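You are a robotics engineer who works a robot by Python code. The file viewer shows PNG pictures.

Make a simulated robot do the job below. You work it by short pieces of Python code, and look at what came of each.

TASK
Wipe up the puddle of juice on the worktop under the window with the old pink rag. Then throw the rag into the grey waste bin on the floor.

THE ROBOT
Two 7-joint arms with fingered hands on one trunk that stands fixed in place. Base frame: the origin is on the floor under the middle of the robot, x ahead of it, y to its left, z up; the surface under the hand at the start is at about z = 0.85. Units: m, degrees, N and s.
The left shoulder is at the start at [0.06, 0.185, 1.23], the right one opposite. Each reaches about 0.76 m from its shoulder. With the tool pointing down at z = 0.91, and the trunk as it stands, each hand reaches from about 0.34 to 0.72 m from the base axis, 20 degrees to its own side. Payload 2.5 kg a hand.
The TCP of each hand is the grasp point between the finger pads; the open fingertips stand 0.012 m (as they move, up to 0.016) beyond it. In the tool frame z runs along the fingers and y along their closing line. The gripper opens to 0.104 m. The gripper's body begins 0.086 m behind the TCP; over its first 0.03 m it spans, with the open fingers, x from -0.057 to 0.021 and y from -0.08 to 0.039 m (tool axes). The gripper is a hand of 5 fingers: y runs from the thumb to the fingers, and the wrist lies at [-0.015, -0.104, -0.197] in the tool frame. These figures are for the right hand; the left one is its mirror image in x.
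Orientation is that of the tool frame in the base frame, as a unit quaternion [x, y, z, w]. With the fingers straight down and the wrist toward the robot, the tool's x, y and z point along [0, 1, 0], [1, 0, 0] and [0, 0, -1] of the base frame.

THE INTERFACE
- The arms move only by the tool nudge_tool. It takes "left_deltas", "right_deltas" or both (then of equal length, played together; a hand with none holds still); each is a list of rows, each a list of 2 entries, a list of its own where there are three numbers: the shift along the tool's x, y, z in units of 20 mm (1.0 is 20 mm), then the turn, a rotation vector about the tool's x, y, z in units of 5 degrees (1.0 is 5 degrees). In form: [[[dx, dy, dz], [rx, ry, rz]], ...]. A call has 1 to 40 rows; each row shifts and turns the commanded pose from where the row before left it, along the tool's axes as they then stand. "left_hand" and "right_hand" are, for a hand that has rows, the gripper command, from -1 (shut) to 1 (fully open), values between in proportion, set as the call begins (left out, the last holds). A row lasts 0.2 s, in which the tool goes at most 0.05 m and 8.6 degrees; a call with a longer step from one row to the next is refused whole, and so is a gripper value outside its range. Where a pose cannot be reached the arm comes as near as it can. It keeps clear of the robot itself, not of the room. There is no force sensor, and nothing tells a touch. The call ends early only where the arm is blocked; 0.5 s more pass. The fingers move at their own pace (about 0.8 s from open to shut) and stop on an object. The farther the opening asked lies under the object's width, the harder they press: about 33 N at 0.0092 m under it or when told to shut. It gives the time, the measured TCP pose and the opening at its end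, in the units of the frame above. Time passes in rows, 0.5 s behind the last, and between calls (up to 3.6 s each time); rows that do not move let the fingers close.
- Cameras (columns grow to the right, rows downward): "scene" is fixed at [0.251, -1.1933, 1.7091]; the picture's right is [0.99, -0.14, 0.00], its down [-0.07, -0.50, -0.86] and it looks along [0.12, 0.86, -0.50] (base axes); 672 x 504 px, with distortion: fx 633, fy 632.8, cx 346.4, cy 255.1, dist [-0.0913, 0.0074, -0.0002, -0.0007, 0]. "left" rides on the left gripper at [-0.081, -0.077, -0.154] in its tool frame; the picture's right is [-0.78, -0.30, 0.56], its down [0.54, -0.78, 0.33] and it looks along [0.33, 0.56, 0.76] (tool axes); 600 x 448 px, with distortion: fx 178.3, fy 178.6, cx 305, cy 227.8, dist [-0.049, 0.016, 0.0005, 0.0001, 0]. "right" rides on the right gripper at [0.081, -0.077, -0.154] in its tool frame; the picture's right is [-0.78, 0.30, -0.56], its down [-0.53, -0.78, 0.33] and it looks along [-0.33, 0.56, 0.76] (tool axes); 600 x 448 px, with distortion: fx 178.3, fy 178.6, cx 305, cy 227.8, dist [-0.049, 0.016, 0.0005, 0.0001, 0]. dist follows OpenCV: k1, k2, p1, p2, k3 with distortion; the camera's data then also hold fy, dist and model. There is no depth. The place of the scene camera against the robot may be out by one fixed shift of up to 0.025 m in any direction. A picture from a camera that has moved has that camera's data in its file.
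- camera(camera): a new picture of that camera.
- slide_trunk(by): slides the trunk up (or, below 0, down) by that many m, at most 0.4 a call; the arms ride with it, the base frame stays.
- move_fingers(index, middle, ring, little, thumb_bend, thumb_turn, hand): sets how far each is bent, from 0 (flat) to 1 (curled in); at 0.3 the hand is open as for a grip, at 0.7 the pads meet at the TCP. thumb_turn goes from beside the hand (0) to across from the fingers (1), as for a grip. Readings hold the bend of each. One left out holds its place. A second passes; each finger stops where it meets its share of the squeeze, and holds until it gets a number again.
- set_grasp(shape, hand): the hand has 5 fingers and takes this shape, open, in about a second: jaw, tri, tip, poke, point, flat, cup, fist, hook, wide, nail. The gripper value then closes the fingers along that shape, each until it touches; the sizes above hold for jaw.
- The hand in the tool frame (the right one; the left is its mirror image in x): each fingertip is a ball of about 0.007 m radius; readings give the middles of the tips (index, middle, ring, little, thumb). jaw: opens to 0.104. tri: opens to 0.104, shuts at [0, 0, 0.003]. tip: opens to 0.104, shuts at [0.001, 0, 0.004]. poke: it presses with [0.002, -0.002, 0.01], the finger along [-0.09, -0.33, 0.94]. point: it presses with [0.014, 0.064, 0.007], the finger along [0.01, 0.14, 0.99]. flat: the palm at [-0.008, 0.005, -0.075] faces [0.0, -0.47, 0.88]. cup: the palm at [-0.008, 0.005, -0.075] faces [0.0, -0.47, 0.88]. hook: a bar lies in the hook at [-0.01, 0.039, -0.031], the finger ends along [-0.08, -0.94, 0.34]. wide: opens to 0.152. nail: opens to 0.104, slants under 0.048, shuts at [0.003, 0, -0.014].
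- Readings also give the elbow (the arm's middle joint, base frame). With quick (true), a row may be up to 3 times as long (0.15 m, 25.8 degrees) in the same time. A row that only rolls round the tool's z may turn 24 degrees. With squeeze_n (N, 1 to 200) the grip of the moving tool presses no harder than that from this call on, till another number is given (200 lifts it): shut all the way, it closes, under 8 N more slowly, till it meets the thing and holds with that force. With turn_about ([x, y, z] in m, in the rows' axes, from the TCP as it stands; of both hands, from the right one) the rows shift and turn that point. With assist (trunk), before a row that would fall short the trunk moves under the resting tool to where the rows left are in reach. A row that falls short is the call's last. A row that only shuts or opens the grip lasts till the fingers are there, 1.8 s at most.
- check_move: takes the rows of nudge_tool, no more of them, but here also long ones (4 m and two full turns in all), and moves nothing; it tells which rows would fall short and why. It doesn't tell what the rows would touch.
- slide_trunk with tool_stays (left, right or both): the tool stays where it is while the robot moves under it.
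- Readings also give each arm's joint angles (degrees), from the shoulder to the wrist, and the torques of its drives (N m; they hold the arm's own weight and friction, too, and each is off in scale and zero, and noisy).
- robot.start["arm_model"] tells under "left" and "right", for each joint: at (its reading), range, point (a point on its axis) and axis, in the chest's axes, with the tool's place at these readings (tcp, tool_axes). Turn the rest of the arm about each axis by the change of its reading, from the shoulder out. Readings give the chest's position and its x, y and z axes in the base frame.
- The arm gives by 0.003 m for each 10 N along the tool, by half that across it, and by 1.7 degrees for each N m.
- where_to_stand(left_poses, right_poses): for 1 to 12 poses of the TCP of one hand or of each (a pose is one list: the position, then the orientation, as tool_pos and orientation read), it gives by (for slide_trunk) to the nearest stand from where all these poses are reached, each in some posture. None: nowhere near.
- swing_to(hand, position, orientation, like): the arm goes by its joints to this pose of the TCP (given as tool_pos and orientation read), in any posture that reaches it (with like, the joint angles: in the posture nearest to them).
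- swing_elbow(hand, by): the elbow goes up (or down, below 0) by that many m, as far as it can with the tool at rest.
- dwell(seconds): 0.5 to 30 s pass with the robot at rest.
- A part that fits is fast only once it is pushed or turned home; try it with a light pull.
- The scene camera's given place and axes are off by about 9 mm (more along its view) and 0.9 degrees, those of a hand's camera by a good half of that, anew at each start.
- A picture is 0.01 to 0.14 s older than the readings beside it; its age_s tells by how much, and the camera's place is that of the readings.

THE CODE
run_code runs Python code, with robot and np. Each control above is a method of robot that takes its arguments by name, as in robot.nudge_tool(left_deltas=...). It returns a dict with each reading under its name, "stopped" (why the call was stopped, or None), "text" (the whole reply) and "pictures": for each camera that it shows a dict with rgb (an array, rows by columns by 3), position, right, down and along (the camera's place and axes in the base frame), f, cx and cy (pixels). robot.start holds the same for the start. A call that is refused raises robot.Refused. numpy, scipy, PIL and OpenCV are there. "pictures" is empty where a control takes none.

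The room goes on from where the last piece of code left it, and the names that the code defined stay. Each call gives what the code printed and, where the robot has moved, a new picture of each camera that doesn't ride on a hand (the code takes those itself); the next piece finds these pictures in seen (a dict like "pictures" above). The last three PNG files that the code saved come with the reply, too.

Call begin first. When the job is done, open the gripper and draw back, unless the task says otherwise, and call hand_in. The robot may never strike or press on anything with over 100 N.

Request:
begin()

```text
The code runs in /workdir/runs/start0.
clock: 0.0
left_tool_pos: [0.2623, 0.3967, 1.1355]
left_orientation: [0.708, 0.706, 0.001, 0.001]
left_opening: 0.1036
left_shape: jaw
left_bend: [0.3, 0.3, 0.3, 0.3, 0.3, 0.97]
left_fingertips: [[-0.0063, 0.0579, 0.0034], [0.0108, 0.0585, 0.0046], [0.0282, 0.0597, -0.0003], [0.043, 0.0565, -0.0189], [0.0003, -0.0585, 0.0019]]
left_joint angles: [-36.1, 59.7, 85.4, 128.3, 89.6, -103.1, 8.1]
left_joint torques: [1.23, 6.59, 3.09, -0.26, -0.1, 0.74, 0.01]
left_elbow: [-0.0126, 0.4295, 1.1343]
right_tool_pos: [0.5162, 0.0371, 1.1338]
right_orientation: [0.707, 0.707, 0.0, 0.0]
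right_opening: 0.1038
right_shape: jaw
right_bend: [0.3, 0.3, 0.3, 0.3, 0.3, 0.97]
right_fingertips: [[0.0057, 0.0577, 0.0032], [-0.0114, 0.0587, 0.0052], [-0.0284, 0.0591, -0.0002], [-0.0426, 0.0574, -0.0193], [0.0001, -0.0592, 0.0016]]
right_joint angles: [98.3, 11.1, -79.6, 84.1, -118.4, 91.1, -109.8]
right_joint torques: [11.16, -0.22, 6.74, -1.19, -1.14, -0.42, 0.03]
right_elbow: [0.324, -0.2168, 1.2722]
trunk travel left (down, up): [-0.625, 0.315]
chest position: [-0.0008, 0.0007, 1.2297]
chest axes: [[1.0, 0.0, 0.0], [0.0, 1.0, 0.0], [0.0, 0.0, 1.0]]
at 0 s; pictures: scene
```

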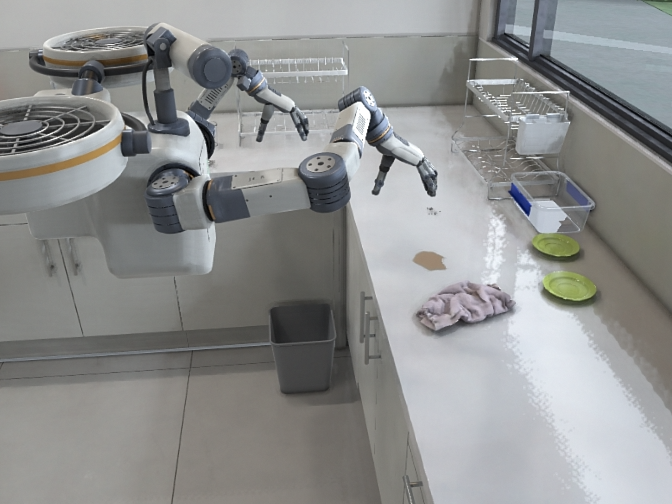

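```python
from PIL import Image
import cv2, json
print(robot.start.keys())
print(robot.start['arm_model'])
S=robot.start['pictures']['scene']
print({k:v for k,v in S.items() if k!='rgb'})
Image.fromarray(S['rgb']).crop((250,150,650,420)).resize((1400,945),Image.LANCZOS).save('s.png')
for c in ['right','left']:
    r=robot.camera(camera=c)
    p=r['pictures'][c]
    print({k:v for k,v in p.items() if k!='rgb'})
    Image.fromarray(p['rgb']).resize((1200,896),Image.LANCZOS).save(c+'.png')
```

```text
dict_keys(['stopped', 'text', 'clock', 'left_tool_pos', 'left_orientation', 'left_opening', 'left_shape', 'left_bend', 'left_fingertips', 'left_joint angles', 'left_joint torques', 'left_elbow', 'right_tool_pos', 'right_orientation', 'right_opening', 'right_shape', 'right_bend', 'right_fingertips', 'right_joint angles', 'right_joint torques', 'right_elbow', 'trunk travel left (down, up)', 'chest position', 'chest axes', 'pictures', 'arm_model'])
{'left': {'at': [-36.14, 59.66, 85.44, 128.26, 89.6, -103.09, 8.08], 'range': [[-66.0, 170.0], [-23.0, 147.0], [-147.0, 147.0], [2.0, 144.0], [-164.0, 164.0], [-115.0, 115.0], [-172.0, 172.0]], 'point': [[0.06, 0.1262, 0.0], [0.06, 0.185, 0.0], [0.0359, 0.2549, -0.033], [-0.009, 0.4281, -0.0972], [0.0461, 0.4363, -0.0322], [0.158, 0.4117, 0.1024], [0.1912, 0.4117, 0.0585]], 'axis': [[0.0, -1.0, 0.0], [0.8076, 0.0, -0.5897], [0.2979, -0.863, 0.408], [0.7646, -0.0402, -0.6433], [-0.6333, 0.139, -0.7613], [-0.1147, -0.9897, -0.0854], [-0.6021, 0.0009, 0.7984]], 'slides': [False, False, False, False, False, False, False], 'tcp': [0.2625, 0.3966, -0.0949], 'tool_axes': [[0.0025, 1.0, 0.0008], [1.0, -0.0025, 0.0003], [0.0003, 0.0008, -1.0]]}, 'right': {'at': [98.34, 11.05, -79.65, 84.09, -118.37, 91.06, -109.8], 'range': [[-66.0, 170.0], [-23.0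, 147.0], [-147.0, 147.0], [2.0, 144.0], [-164.0, 164.0], [-115.0, 115.0], [-172.0, 172.0]], 'point': [[0.06, -0.1262, 0.0], [0.06, -0.185, 0.0], [0.1387, -0.2005, 0.0115], [0.3254, -0.2175, 0.0425], [0.366, -0.145, 0.0631], [0.4119, 0.0213, 0.1018], [0.445, 0.0213, 0.0579]], 'axis': [[0.0, -1.0, 0.0], [0.1451, 0.0, -0.9894], [0.9711, -0.1917, 0.1424], [-0.1768, -0.1764, 0.9683], [0.2597, 0.9406, 0.2188], [-0.7513, 0.3391, -0.5661], [0.6018, 0.0, -0.7987]], 'slides': [False, False, False, False, False, False, False], 'tcp': [0.5164, 0.0363, -0.0954], 'tool_axes': [[0.0003, 1.0, 0.0002], [1.0, -0.0003, -0.0001], [-0.0001, 0.0002, -1.0]]}}
{'position': array([ 0.251 , -1.1933,  1.7091]), 'right': array([ 0.9908, -0.1355,  0.    ]), 'down': array([-0.0681, -0.498 , -0.8645]), 'along': array([ 0.1172,  0.8565, -0.5026]), 'f': 633.0, 'cx': 346.4, 'cy': 255.1, 'fy': 632.8, 'dist': array([-0.0913,  0.0074, -0.0002, -0.0007,  0.    ]), 'model': 'radial', 'age_s': 0.085}
{'position': array([0.4395, 0.1177, 1.2902]), 'right': array([ 0.2955, -0.7765,  0.5565]), 'down': array([-0.7768, -0.5344, -0.3331]), 'along': array([ 0.556 , -0.3338, -0.7611]), 'f': 178.3, 'cx': 305.0, 'cy': 227.8, 'fy': 178.6, 'dist': array([-0.049 ,  0.016 ,  0.0005,  0.0001,  0.    ]), 'model': 'radial', 'age_s': 0.08}
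{'position': array([0.1856, 0.3157, 1.2895]), 'right': array([-0.2971, -0.7753, -0.5574]), 'down': array([-0.7755,  0.5364, -0.3329]), 'along': array([ 0.5571,  0.3333, -0.7606]), 'f': 178.3, 'cx': 305.0, 'cy': 227.8, 'fy': 178.6, 'dist': array([-0.049 ,  0.016 ,  0.0005,  0.0001,  0.    ]), 'model': 'radial', 'age_s': 0.092}
at 0 s; pictures: s.png, right.png, left.png
```

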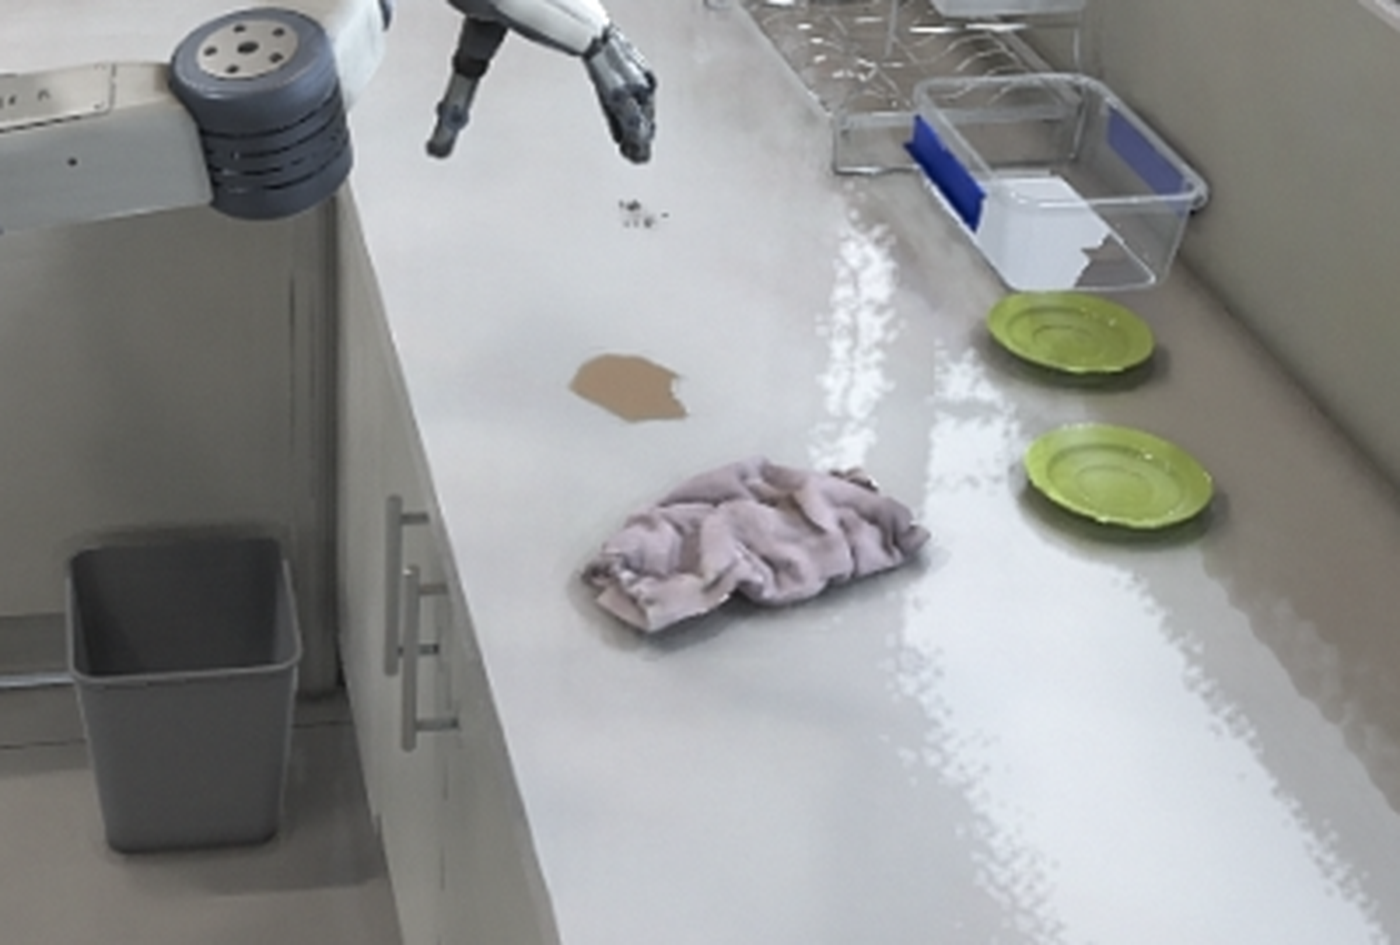

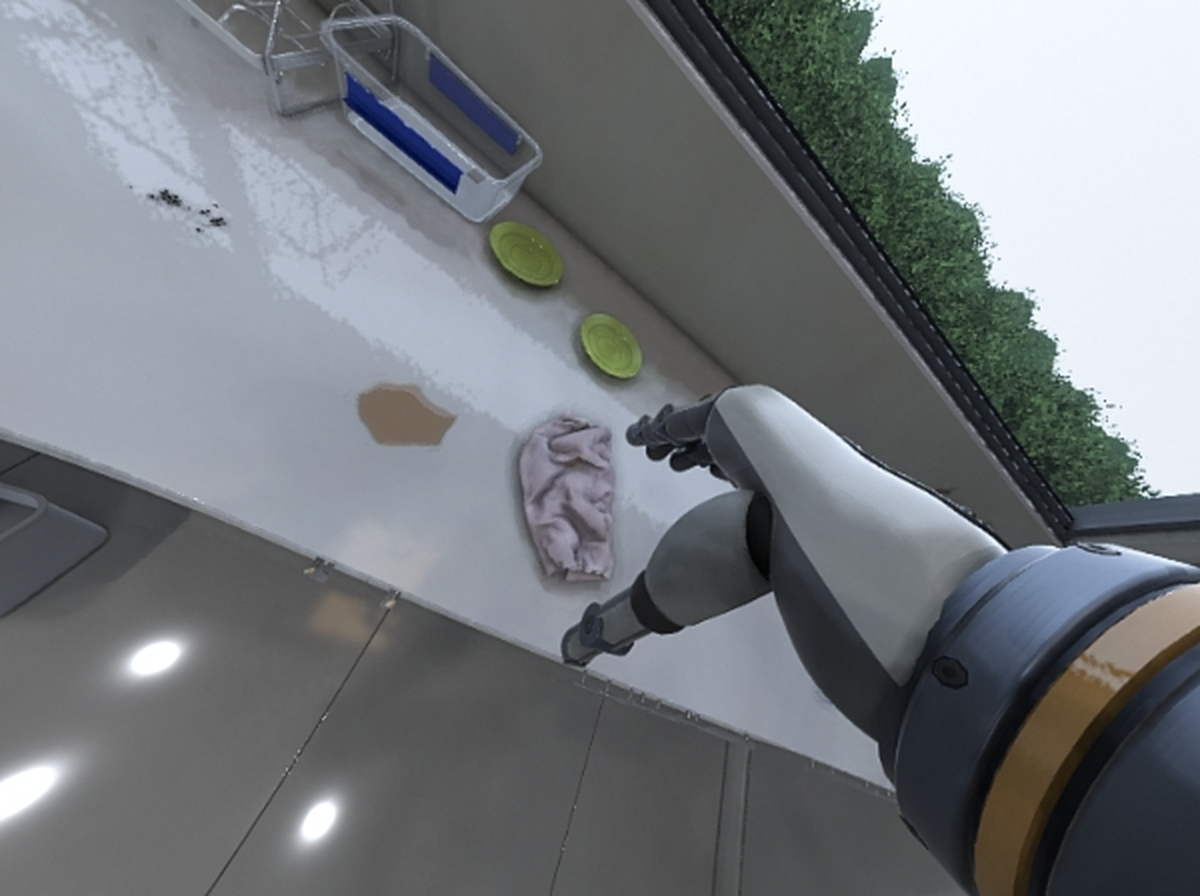

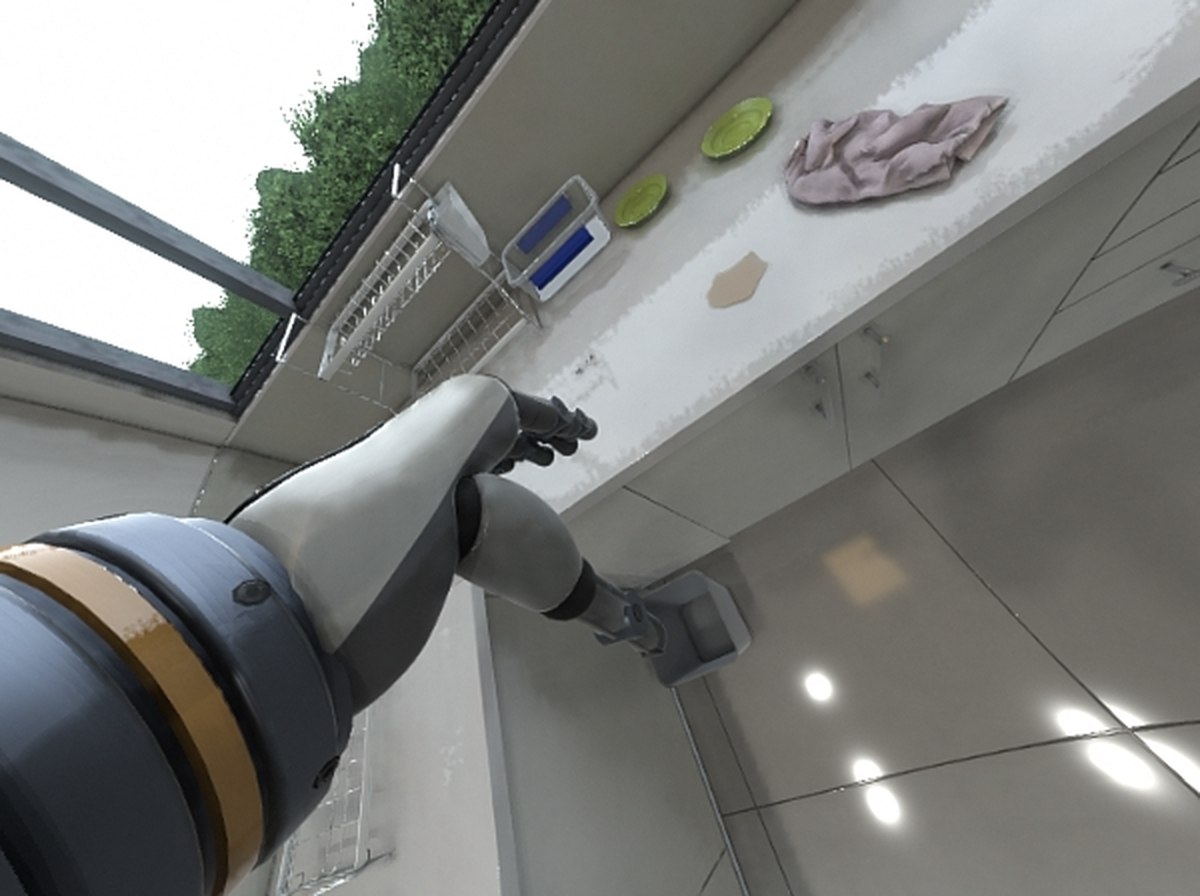

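```python
from scipy.spatial.transform import Rotation as Rot
def ray(p,u,v):
    K=np.array([[p['f'],0,p['cx']],[0,p['fy'],p['cy']],[0,0,1]])
    n=cv2.undistortPointsIter(np.array([[[u,v]]],float),K,np.array(p['dist'],float),None,None,(3,100,1e-9))[0,0]
    d=n[0]*np.array(p['right'])+n[1]*np.array(p['down'])+np.array(p['along'])
    return np.array(p['position']),d/np.linalg.norm(d)
def onz(p,u,v,z=0.85):
    o,d=ray(p,u,v); return o+d*(z-o[2])/d[2]
def tri(*obs):
    A=np.zeros((3,3));b=np.zeros(3);rs=[]
    for p,u,v in obs:
        o,d=ray(p,u,v);M=np.eye(3)-np.outer(d,d);A+=M;b+=M@o;rs.append((o,M))
    x=np.linalg.solve(A,b)
    return x.round(4),[round(float(np.linalg.norm(M@(x-o))),4) for o,M in rs]
def proj(p,X):
    X=np.atleast_2d(X)-np.array(p['position'])
    c=np.stack([X@p['right'],X@p['down'],X@p['along']],1)
    K=np.array([[p['f'],0,p['cx']],[0,p['fy'],p['cy']],[0,0,1]])
    return cv2.projectPoints(c,np.zeros(3),np.zeros(3),K,np.array(p['dist'],float))[0][:,0]
def ortho(p,x0,x1,y0,y1,z=0.85,res=0.001,grid=0.05):
    # picture up = +x, left = +y
    xs=np.arange(x1,x0,-res);ys=np.arange(y1,y0,-res)
    X,Y=np.meshgrid(xs,ys,indexing='ij')
    P=np.stack([X.ravel(),Y.ravel(),np.full(X.size,z)],1)-np.array(p['position'])
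    a=P@p['along'];a=np.where(a<1e-3,1e-3,a)
    x=P@p['right']/a;y=P@p['down']/a;r2=x*x+y*y;k1,k2,p1,p2,k3=p['dist']
    f=1+k1*r2+k2*r2*r2
    u=(x*f+2*p1*x*y+p2*(r2+2*x*x))*p['f']+p['cx'];v=(y*f+p1*(r2+2*y*y)+2*p2*x*y)*p['fy']+p['cy']
    im=cv2.remap(p['rgb'],u.reshape(X.shape).astype('f4'),v.reshape(X.shape).astype('f4'),cv2.INTER_CUBIC)
    im=np.ascontiguousarray(im)
    if grid:
        ov=im.copy()
        for gx in np.arange(np.ceil(x0/grid)*grid,x1,grid):
            r=int(round((x1-gx)/res));cv2.line(ov,(0,r),(im.shape[1],r),(255,0,0),1);cv2.putText(im,'%.2f'%gx,(2,r-2),0,0.4,(255,255,0),1);cv2.putText(ov,'%.2f'%gx,(2,r-2),0,0.4,(255,255,0),1)
        for gy in np.arange(np.ceil(y0/grid)*grid,y1,grid):
            c=int(round((y1-gy)/res));cv2.line(ov,(c,0),(c,im.shape[0]),(255,0,0),1);cv2.putText(im,'%.2f'%gy,(c+2,12),0,0.4,(255,255,0),1);cv2.putText(ov,'%.2f'%gy,(c+2,12),0,0.4,(255,255,0),1)
        im=cv2.addWeighted(im,0.75,ov,0.25,0)
    return im
def cam(c): return robot.camera(camera=c)['pictures'][c]
R0=cam('right');L0=cam('left');S0=S
print('puddle',tri((S0,250+630/3.5,150+388/3.5),(R0,203,207),(L0,368,140)))
print('plate1',tri((S0,250+1070/3.5,150+332/3.5),(R0,263,127),(L0,320,100)))
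print('plate2',tri((S0,250+1118/3.5,150+475/3.5),(R0,305,173),(L0,368,64)))
ims=[ortho(p,0.3,0.95,-0.4,0.45,res=0.001) for p in (S0,R0,L0)]
for i,im in enumerate(ims): Image.fromarray(im).save('o%d.png'%i)
```

```text
puddle (array([0.652 , 0.1963, 0.8511]), [0.0138, 0.0114, 0.0029])
plate1 (array([1.0222, 0.2189, 0.8599]), [0.0079, 0.008, 0.0008])
plate2 (array([0.9651, 0.0108, 0.8644]), [0.0081, 0.0081, 0.0025])
at 0 s; pictures: o0.png, o1.png, o2.png
```

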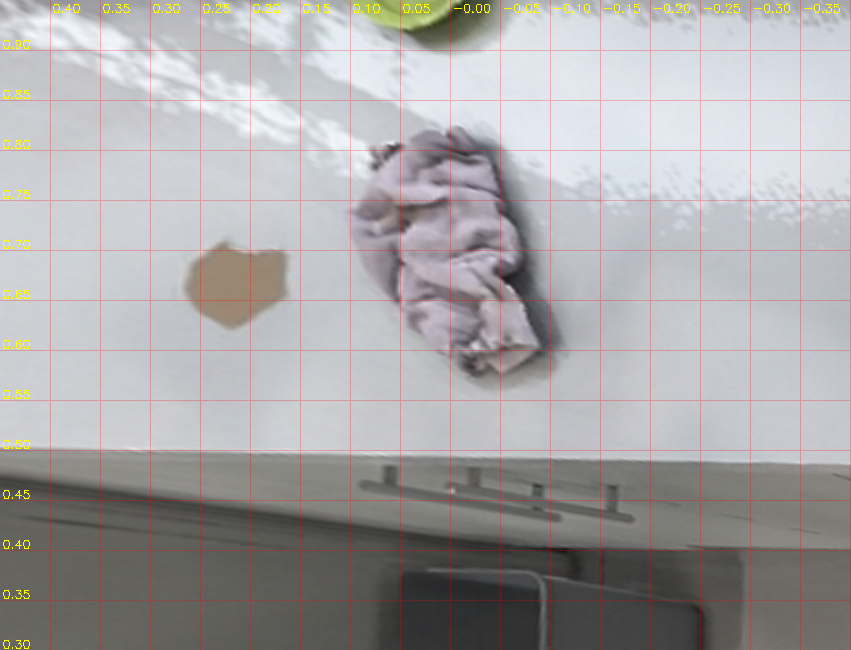

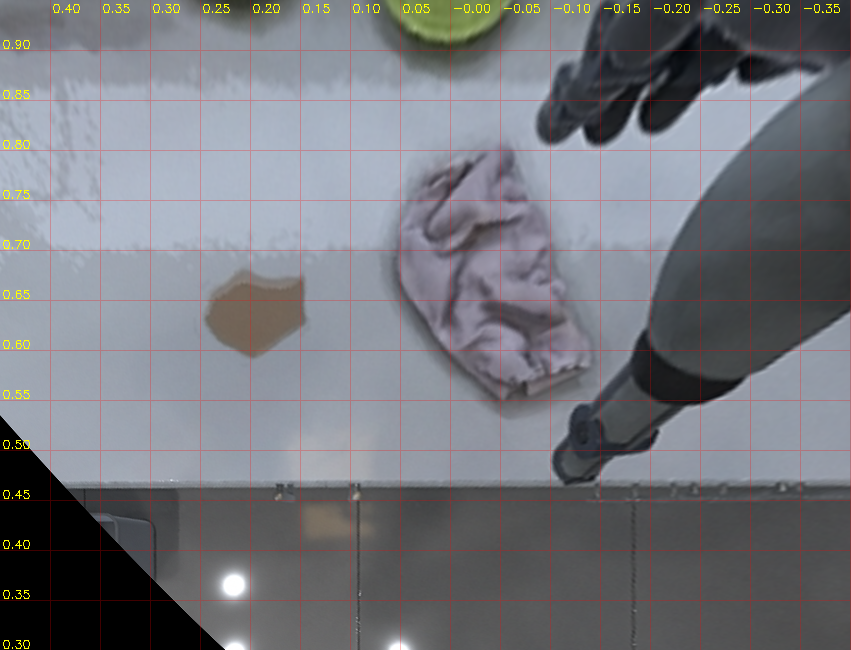

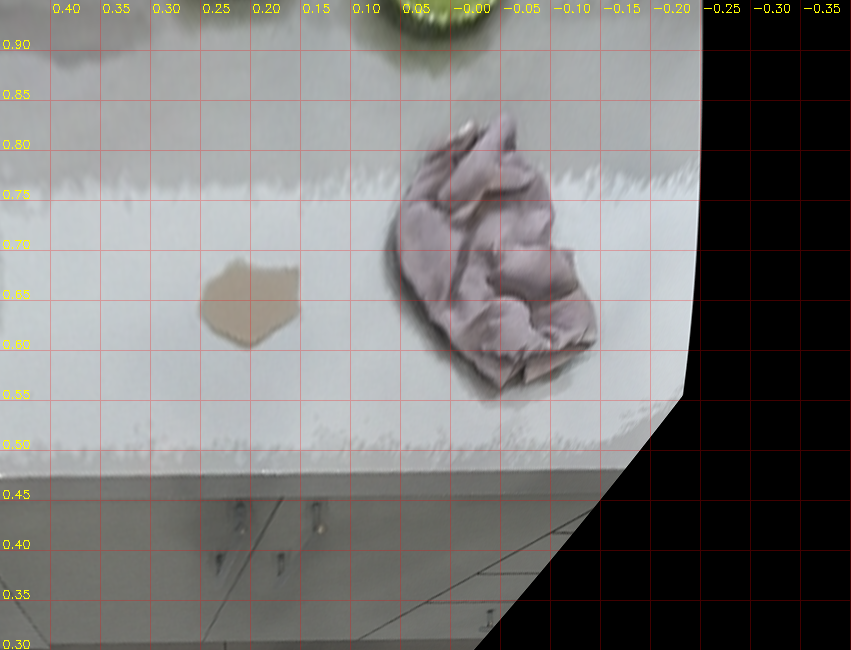

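```python
def zoom(p,box,k,name,step=10):
    im=np.array(Image.fromarray(p['rgb']).crop(box).resize(((box[2]-box[0])*k,(box[3]-box[1])*k),Image.BICUBIC))
    for u in range((box[0]//step+1)*step,box[2],step):
        c=int((u-box[0]+.5)*k);cv2.line(im,(c,0),(c,8),(255,255,0),1);cv2.putText(im,str(u),(c-12,20),0,0.4,(255,255,0),1)
    for v in range((box[1]//step+1)*step,box[3],step):
        c=int((v-box[1]+.5)*k);cv2.line(im,(0,c),(8,c),(255,255,0),1);cv2.putText(im,str(v),(10,c+4),0,0.4,(255,255,0),1)
    Image.fromarray(im).save(name)
zoom(S0,(250,285,370,405),8,'a.png')
zoom(L0,(300,265,400,365),9,'b.png')
zoom(S0,(400,260,530,350),9,'c.png')
```

```text
at 0 s; pictures: a.png, b.png, c.png
```

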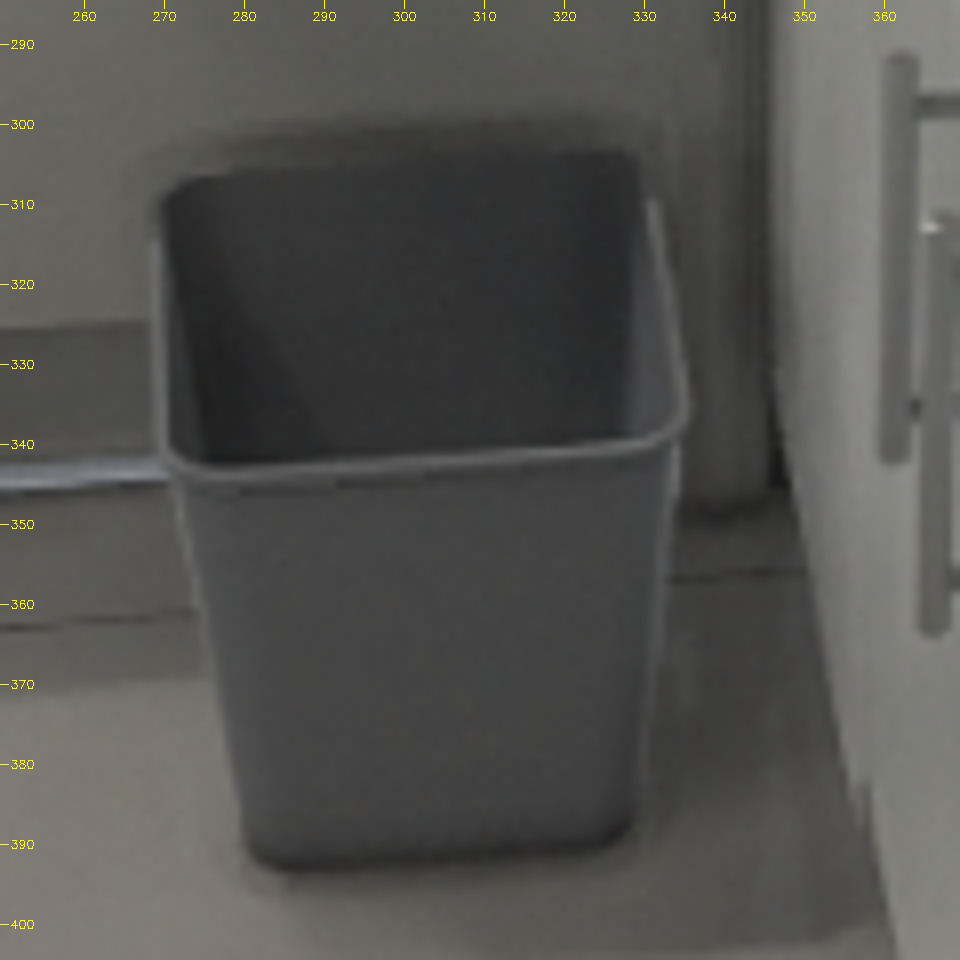

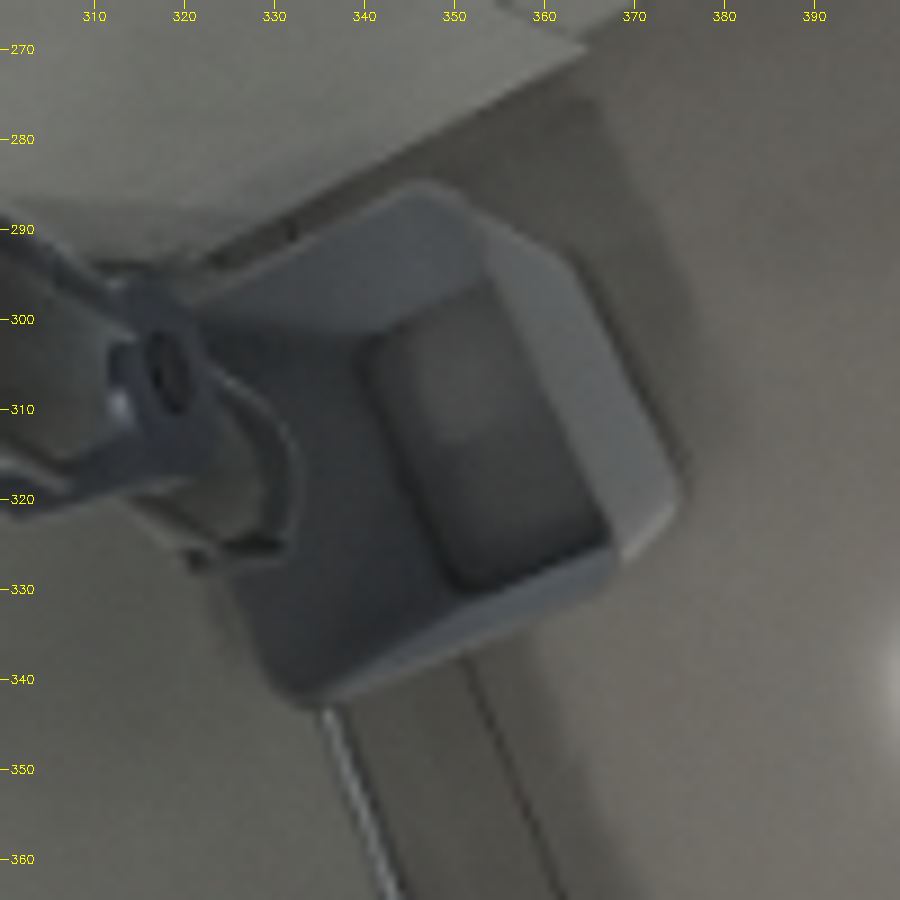

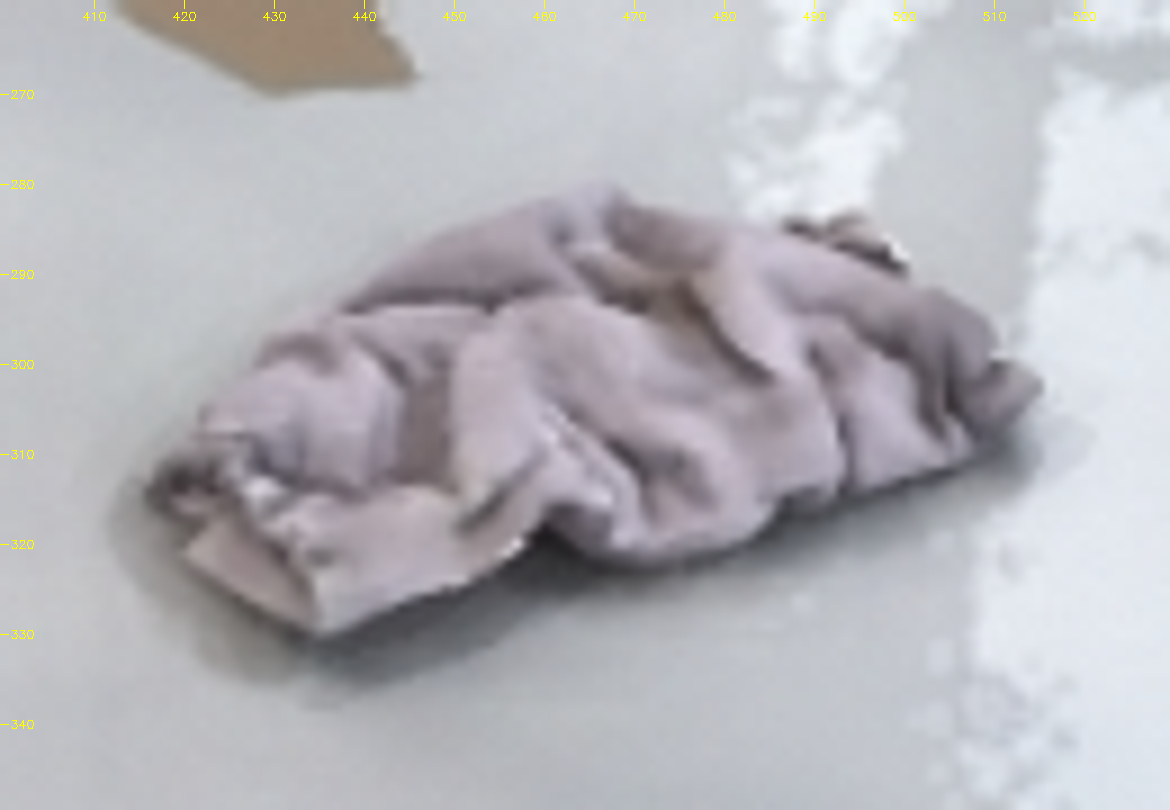

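```python
print('near +x',tri((S0,335,339),(L0,347,284)))
print('near -x',tri((S0,271,344),(L0,368,328)))
print('far -x',tri((S0,270,307),(L0,333,344)))
print('bottom',onz(S0,280,393,0),onz(S0,329,390,0),onz(L0,363,293,0),onz(L0,376,321,0))
for z in (0.25,0.3):
    print(z,[onz(S0,u,v,z).round(3) for u,v in [(335,339),(271,344),(270,307),(330,303)]])
    print(z,[onz(L0,u,v,z).round(3) for u,v in [(347,284),(368,328),(333,344)]])
zoom(R0,(245,195,325,300),9,'a.png')
zoom(L0,(380,35,515,115),9,'b.png')
```

```text
near +x (array([0.446 , 0.6433, 0.2738]), [0.0149, 0.0149])
near -x (array([0.2092, 0.6292, 0.2905]), [0.0174, 0.0174])
far -x (array([0.2063, 0.8312, 0.313 ]), [0.0247, 0.0247])
bottom [0.24564938 0.68785808 0.        ] [0.4381383  0.67961884 0.        ] [0.39522496 0.64969449 0.        ] [0.21294121 0.65248473 0.        ]
0.25 [array([0.464, 0.68 , 0.25 ]), array([0.226, 0.682, 0.25 ]), array([0.23 , 0.923, 0.25 ]), array([0.473, 0.919, 0.25 ])]
0.25 [array([0.437, 0.648, 0.25 ]), array([0.192, 0.641, 0.25 ]), array([0.181, 0.864, 0.25 ])]
0.3 [array([0.457, 0.616, 0.3  ]), array([0.227, 0.618, 0.3  ]), array([0.231, 0.85 , 0.3  ]), array([0.465, 0.846, 0.3  ])]
0.3 [array([0.424, 0.632, 0.3  ]), array([0.192, 0.626, 0.3  ]), array([0.182, 0.838, 0.3  ])]
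at 0 s; pictures: a.png, b.png
```

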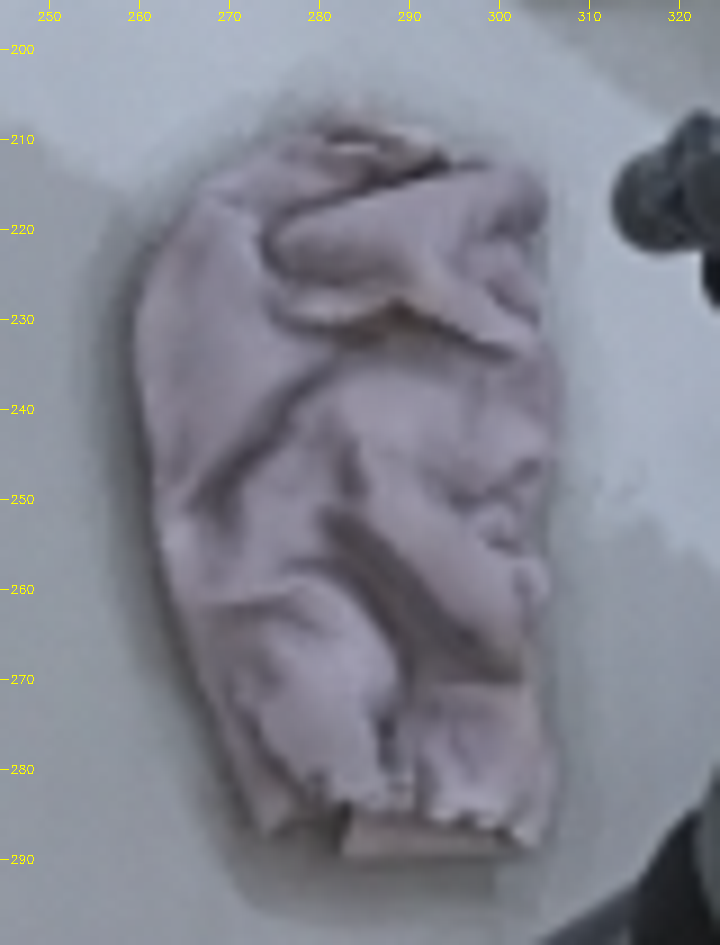

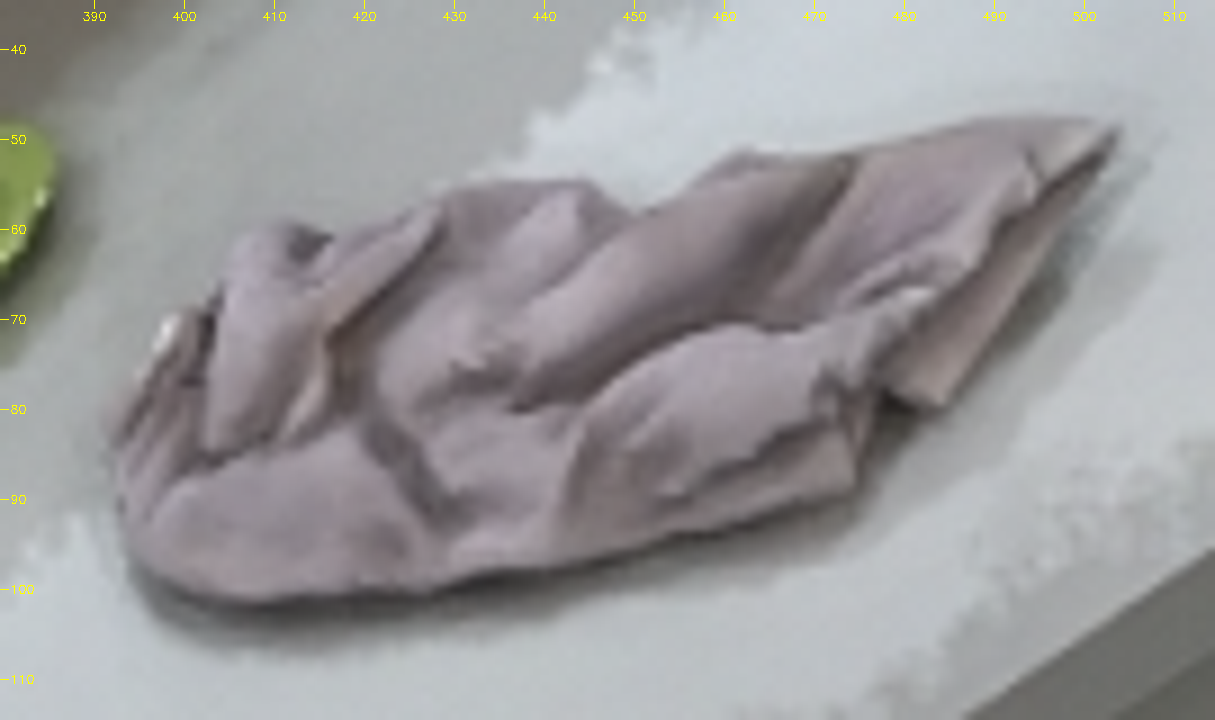

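```python
last=dict(robot.start)
def upd(r):
    global last
    for k,v in r.items():
        if k!='pictures': last[k]=v
    return r
def pose(h): return np.array(last[h+'_tool_pos']),Rot.from_quat(last[h+'_orientation'])
DOWN=Rot.from_matrix(np.array([[0,1,0],[1,0,0],[0,0,-1]]).T)
def ori(yaw=0,tx=0,ty=0):
    # yaw about base z, then tilts about the tool's x, y
    return Rot.from_euler('z',yaw,degrees=True)*DOWN*Rot.from_euler('x',tx,degrees=True)*Rot.from_euler('y',ty,degrees=True)
cmd={h:pose(h) for h in('left','right')}
def rows_to(p0,R0_,p1,R1,step=0.02,ang=5,n=None):
    p1=np.array(p1,float);rv=(R0_.inv()*R1).as_rotvec()
    if n is None: n=max(1,int(np.ceil(max(np.linalg.norm(p1-p0)/step,np.degrees(np.linalg.norm(rv))/ang))))
    rows=[];R=R0_
    for i in range(n):
        d=R.inv().apply((p1-p0)/n)
        rows.append([(d/0.02).tolist(),(np.degrees(rv)/n/5).tolist()])
        R=R*Rot.from_rotvec(rv/n)
    return rows
def show(h):
    print(h,'pos',last[h+'_tool_pos'],'q',last[h+'_orientation'],'open',last[h+'_opening'],'J',last[h+'_joint angles'],'T',last[h+'_joint torques'],'elbow',last[h+'_elbow'],'chest',last['chest position'],'t',last['clock'])
def path(h,wps,step=0.02,ang=5,grip=None,sync=True,quiet=False,**kw):
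    p,R=pose(h) if sync else cmd[h]
    rows=[]
    for p1,R1 in wps:
        if R1 is None: R1=R
        rows+=rows_to(p,R,p1,R1,step,ang);p,R=np.array(p1,float),R1
    for i in range(0,len(rows),40):
        a={h+'_deltas':rows[i:i+40]}
        if grip is not None: a[h+'_hand']=grip
        r=upd(robot.nudge_tool(**a,**kw))
        if r['stopped']:
            print('STOPPED',r['stopped']);print(r['text']);cmd[h]=pose(h);return r
    cmd[h]=(p,R)
    if not quiet:
        pm,Rm=pose(h);print('err',(pm-p).round(4),np.degrees((R.inv()*Rm).as_rotvec()).round(1));show(h)
    return r
def go(h,p,R=None,**kw): return path(h,[(p,R)],**kw)
def chk(h,wps):
    p,R=pose(h);rows=[]
    for p1,R1 in wps:
        if R1 is None: R1=R
        rows+=rows_to(p,R,p1,R1,n=1);p,R=np.array(p1,float),R1
    r=robot.check_move(**{h+'_deltas':rows});print(r['text']);return r
def P7(p,R): return list(map(float,p))+R.as_quat().tolist()
chk('right',[([0.60,-0.08,1.03],ori(0))])
for yaw,ty in [(-72,0),(-72,20),(-72,-20),(-72,30),(-72,-30),(-20,0),(-50,0)]:
    R=ori(yaw,0,ty)
    print(yaw,ty,R.apply([0,0,1]).round(2),robot.where_to_stand(left_poses=[P7([0.67,-0.025,0.865],R)])['text'])
```

```text
every row is in reach
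right fingertips at the last pose, as now bent (base frame): [[0.658, -0.075, 1.028], [0.659, -0.092, 1.027], [0.659, -0.109, 1.031], [0.657, -0.124, 1.05], [0.541, -0.081, 1.029]]
-72 0 [ 0.  0. -1.] by: None
-72 20 [ 0.33  0.11 -0.94] by: None
-72 -20 [-0.33 -0.11 -0.94] by: None
-72 30 [ 0.48  0.15 -0.87] by: None
-72 -30 [-0.48 -0.15 -0.87] by: None
-20 0 [ 0.  0. -1.] by: None
-50 0 [ 0.  0. -1.] by: None
at 0 s; pictures: scene
```

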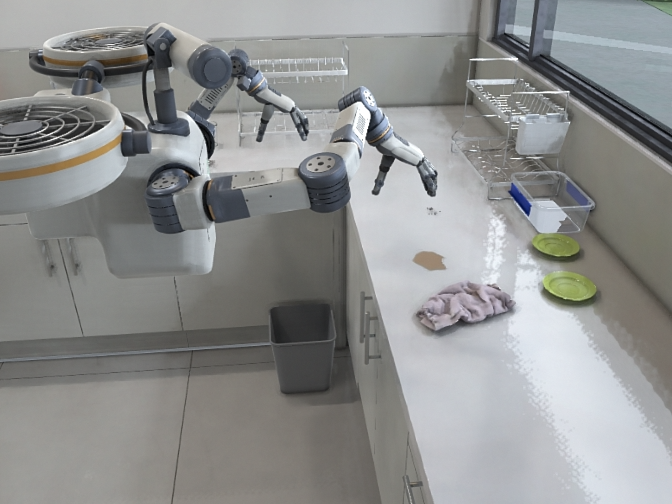

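```python
from scipy.optimize import least_squares
AM=robot.start['arm_model']
def fk(h,q,chest=(0,0,1.23),all_=False):
    m=AM[h];Rm=np.eye(3);t=np.zeros(3);pts=[]
    for i in range(7):
        a=np.array(m['axis'][i]);a=a/np.linalg.norm(a);p=np.array(m['point'][i])
        pts.append(Rm@p+t+chest)
        Ri=Rot.from_rotvec(a*np.radians(q[i]-m['at'][i])).as_matrix()
        t=t+Rm@(p-Ri@p);Rm=Rm@Ri
    P=Rm@np.array(m['tcp'])+t+chest;RR=Rm@np.array(m['tool_axes']).T
    return (P,RR,pts) if all_ else (P,RR)
for h in('left','right'):
    P,RR,pts=fk(h,AM[h]['at'],all_=True);print(h,P,RR.round(2),np.linalg.norm(pts[1]-pts[3]),np.linalg.norm(pts[5]-pts[3]))
    best=max((np.linalg.norm(fk(h,[0,0,0,e,0,0,0],all_=True)[2][5]-pts[1]),e) for e in range(2,40));print(best)
def wrist(h,p,R): return np.array(p)+R.apply([0.015 if h=='left' else -0.015,-0.104,-0.197])
for yaw,tx,ty in [(-20,0,0),(-20,10,0),(-20,-10,0),(-20,20,0),(-20,-20,0),(-72,0,30),(-72,0,45)]:
    R=ori(yaw,tx,ty);w=wrist('left',[0.67,-0.025,0.865],R)
    print(yaw,tx,ty,R.apply([0,0,1]).round(2),w.round(3),np.linalg.norm(w[:2]-[0.06,0.185]).round(3),robot.where_to_stand(left_poses=[P7([0.67,-0.025,0.865],R)])['text'])
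```

```text
left [0.2625 0.3966 1.1351] [[ 0.  1.  0.]
 [ 1. -0.  0.]
 [ 0.  0. -1.]] 0.27075163896087495 0.26076449144774294
(np.float64(0.5315077811326663), 9)
right [0.5164 0.0363 1.1346] [[ 0.  1. -0.]
 [ 1. -0.  0.]
 [ 0. -0. -1.]] 0.2707390995035627 0.26081445512087703
(np.float64(0.531548331531912), 9)
-20 0 0 [ 0.  0. -1.] [0.577 0.025 1.062] 0.542 by: None
-20 10 0 [-0.16  0.06 -0.98] [0.611 0.012 1.077] 0.577 by: None
-20 -10 0 [ 0.16 -0.06 -0.98] [0.547 0.036 1.041] 0.509 by: None
-20 20 0 [-0.32  0.12 -0.94] [ 6.470e-01 -1.000e-03  1.086e+00] 0.615 by: None
-20 -20 0 [ 0.32 -0.12 -0.94] [0.52  0.046 1.015] 0.481 by: -0.1
-72 0 30 [ 0.48  0.15 -0.87] [0.557 0.047 1.043] 0.515 by: None
-72 0 45 [ 0.67  0.22 -0.71] [0.515 0.034 1.015] 0.48 by: -0.3
at 0 s; pictures: scene
```

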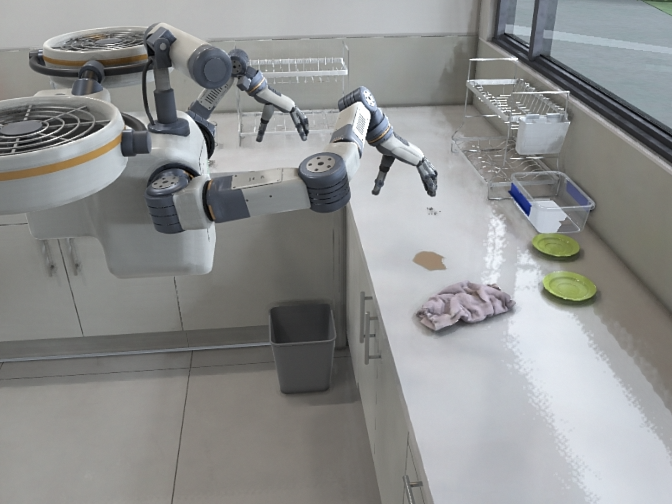

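```python
go('right',[0.62,-0.10,1.03],ori(0,-10))
R1=cam('right')
go('right',[0.62,-0.20,1.03],ori(0,-10))
R2=cam('right')
Image.fromarray(R1['rgb']).resize((1200,896),Image.LANCZOS).save('a.png')
Image.fromarray(R2['rgb']).resize((1200,896),Image.LANCZOS).save('b.png')
```

```text
err [-0.0002 -0.0004  0.0009] [0.  0.1 0. ]
right pos [0.6198, -0.1004, 1.0309] q [0.704, 0.704, 0.062, 0.061] open 0.1038 J [84.9, 30.2, -87.0, 80.8, -134.1, 62.0, -119.1] T [11.81, 0.07, 7.11, 0.14, -1.23, -0.54, 0.07] elbow [0.3028, -0.3062, 1.2093] chest [-0.0008, 0.0008, 1.2297] t 2.7
err [-0.0017 -0.0013 -0.0009] [-0.1  0.1  0. ]
right pos [0.6183, -0.2013, 1.0291] q [0.704, 0.704, 0.063, 0.062] open 0.1038 J [84.1, 44.9, -86.1, 83.1, -128.0, 54.1, -130.3] T [11.49, -0.47, 7.46, 0.06, -0.88, -0.63, 0.05] elbow [0.2634, -0.3578, 1.2109] chest [-0.0008, 0.0006, 1.2297] t 4.1
at 4 s; pictures: scene, a.png, b.png
```

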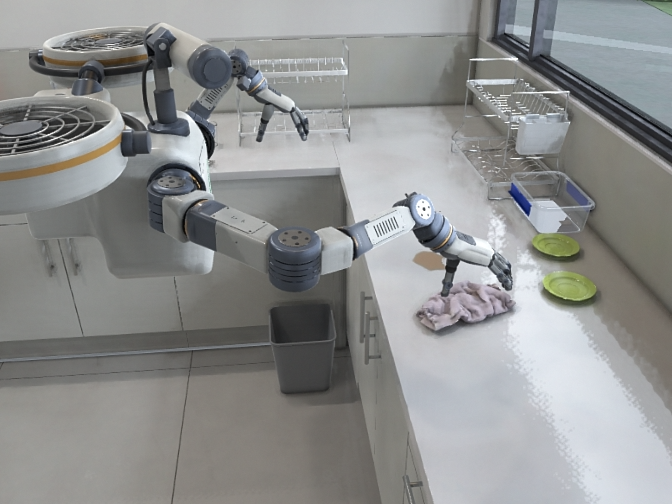

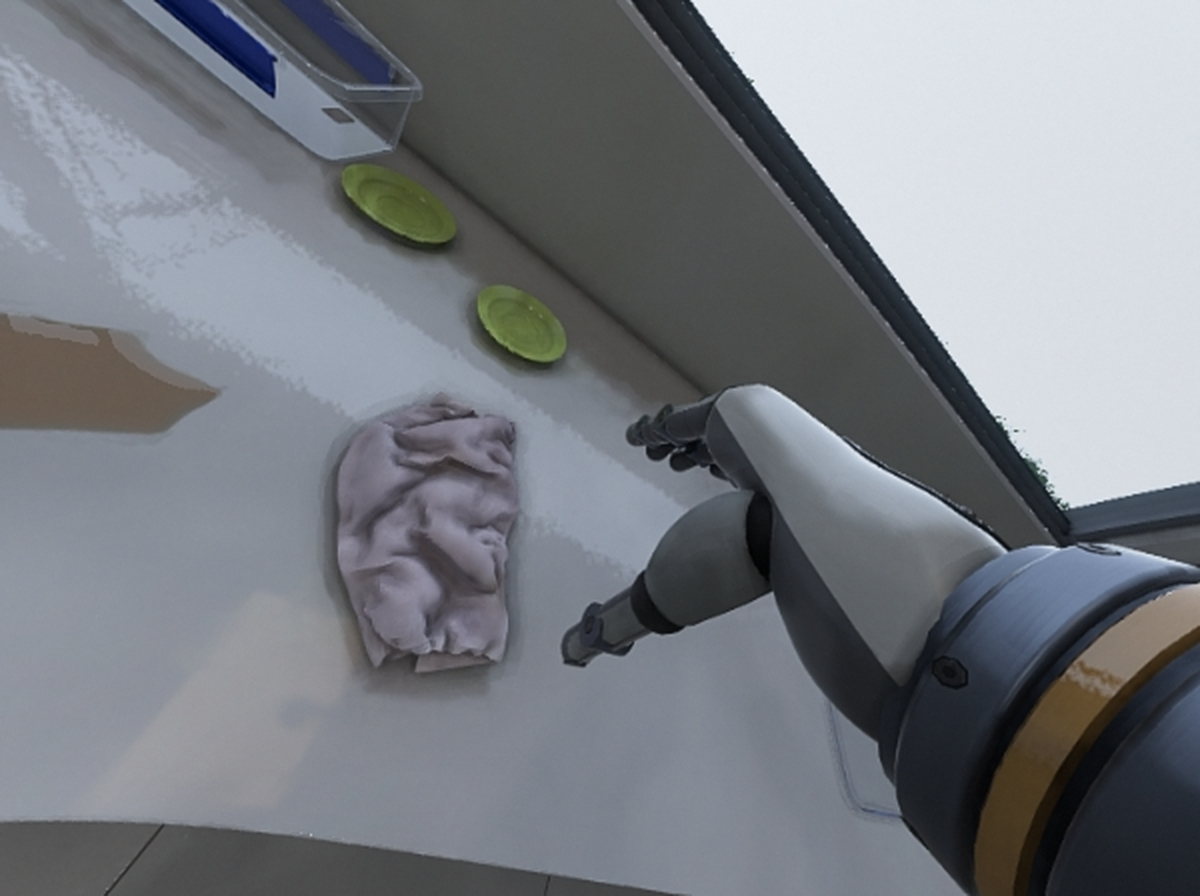

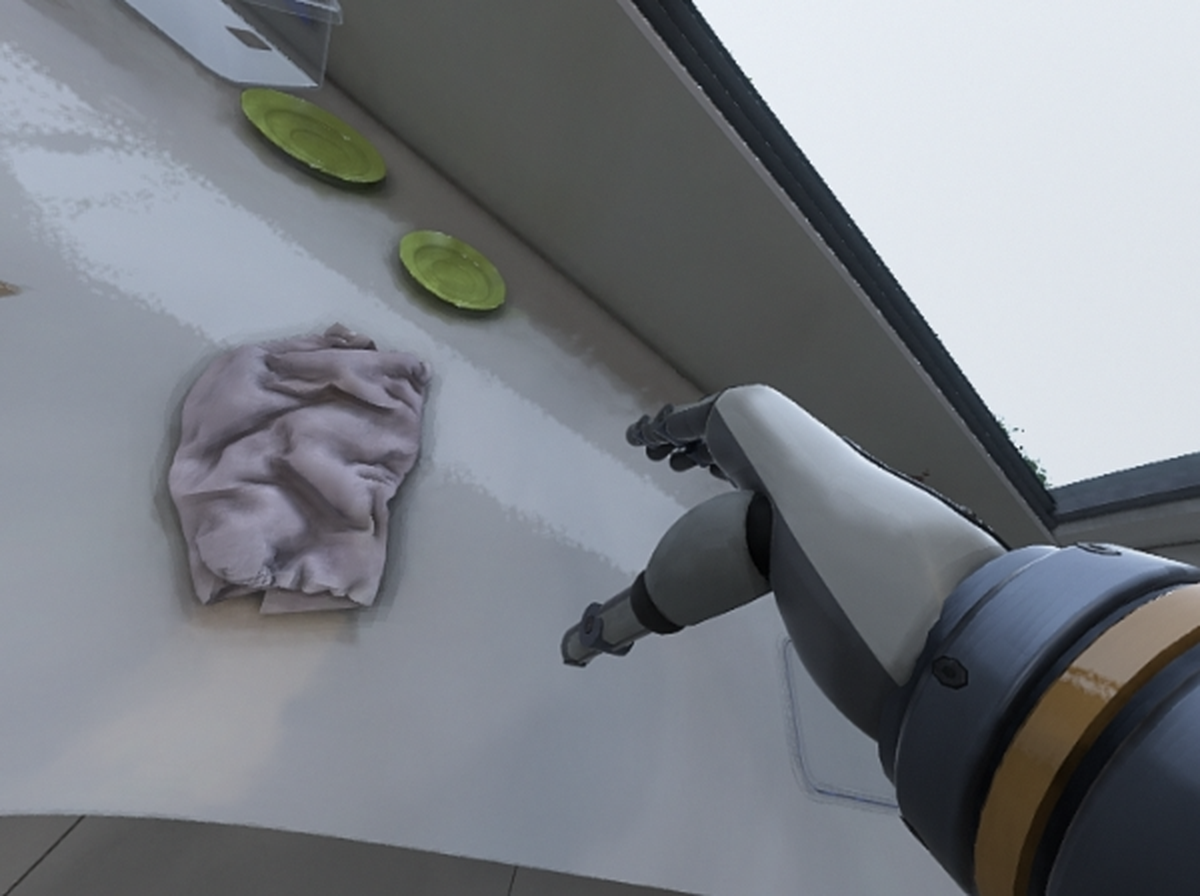

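```python
print('outline',onz(R2,402,395),onz(R1,425,404),tri((R2,402,395),(R1,425,404)),onz(R2,392,321))
print('puddle corner',tri((R1,110,197),(R2,10,145),(R0,228,209)))
def sweep(ps,x0,x1,y0,y1,zs,res=0.001,w=11):
    sc=[]
    for z in zs:
        g=[]
        for p in ps:
            a=cv2.cvtColor(ortho(p,x0,x1,y0,y1,z,res,0),cv2.COLOR_RGB2GRAY).astype('f4')
            a=cv2.GaussianBlur(a,(0,0),1.0)
            a=a-cv2.GaussianBlur(a,(0,0),6);g.append(a)
        s=0
        for i in range(len(g)):
            for j in range(i):
                b=lambda x:cv2.GaussianBlur(x,(0,0),w/2)
                s=s+b(g[i]*g[j])/np.sqrt((b(g[i]**2)+1)*(b(g[j]**2)+1))
        sc.append(s/(len(g)*(len(g)-1)/2))
    sc=np.array(sc);return zs[sc.argmax(0)],sc.max(0)
zs=np.arange(0.83,0.93,0.002)
H,C=sweep([R0,R1,R2],0.5,0.85,-0.2,0.15,zs)
col=cv2.applyColorMap(np.clip((H-0.83)/0.1*255,0,255).astype('u1'),cv2.COLORMAP_JET)[...,::-1].copy();col[C<0.5]=0
o=ortho(R1,0.5,0.85,-0.2,0.15,0.875)
Image.fromarray(np.hstack([o,col])).resize((1400,700),Image.BICUBIC).save('a.png')
np.set_printoptions(linewidth=200,suppress=True)
print('y:',np.round(0.15-np.arange(80,300,15)*0.001,3))
for r in range(30,310,15): print(round(0.85-r*0.001,3),np.where(C[r,80:300:15]>0.5,(H[r,80:300:15]-0.85)*1000,np.nan).round())
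```

```text
outline [ 0.56018339 -0.65636707  0.85      ] [ 0.55940573 -0.66002415  0.85      ] (array([ 0.5582, -0.6359,  0.8621]), [0.0003, 0.0003]) [ 0.72841012 -0.65130107  0.85      ]
puddle corner (array([0.6678, 0.1452, 0.8533]), [0.0013, 0.0002, 0.0015])
y: [ 0.07   0.055  0.04   0.025  0.01  -0.005 -0.02  -0.035 -0.05  -0.065 -0.08  -0.095 -0.11  -0.125 -0.14 ]
0.82 [nan nan nan 42. 42. 38. 40. nan nan nan nan nan nan nan nan]
0.805 [nan nan nan nan 56. nan 54. nan nan nan nan nan nan nan nan]
0.79 [nan nan nan nan 68. 70. nan nan nan nan nan nan nan nan nan]
0.775 [nan  8. nan nan 80. 32. 28. nan 34. nan nan nan nan nan nan]
0.76 [nan 10. 20. 20. 34. 34. 32. 32. 30. nan 26. nan nan nan nan]
0.745 [ 2.  6. nan 24. 32. 34. 34. 28. 34. nan 36. nan nan nan nan]
0.73 [ 2.  4. nan nan 34. 34. 40.  2. 10. -8. nan 18. nan nan nan]
0.715 [ 6. nan nan 30. 32. 40. 46.  6. 26. 28. 24. 46.  4. nan nan]
0.7 [16. 16. nan 32. 22. 30. 24. 22. 28. 32. 14. 18. 32. nan nan]
0.685 [ 4. 20. 34. 38. 24. 26. 28. 30. 30. 28. 20. 14. 14. nan nan]
0.67 [ 6. 16. nan 34. 24. 26. 30. 42. 22. 22. 24. nan nan nan 80.]
0.655 [ 8. 14. nan 34. 26. 26. 38. 42. 38. 28. nan nan nan nan nan]
0.64 [ 0. 12. 16. 22. 24. 26. 36. 38. 40. 34. 36. nan nan 34. nan]
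0.625 [nan  2. 16. 18. 22. 26. 30. 30. 50. 48. 40. nan nan 40. nan]
0.61 [nan  6.  6. 14. 18. 26. 22. 30. 30. 26. 40. 36. 24. 26. 26.]
0.595 [nan nan  4. 14. 18. 20. 26. 34. 30. 24. 28. 40. 32. 30. nan]
0.58 [nan nan nan  2. 16. 14. nan 32. 32. 32. 30. 30. 32. 26. nan]
0.565 [nan nan nan nan  0. 10. 12. 32. 32. 34. 28. 26. 10.  8. 22.]
0.55 [nan nan nan nan nan  8.  8. 12. 16. 10. 10. 10. 16. nan nan]
at 4 s; pictures: a.png
```

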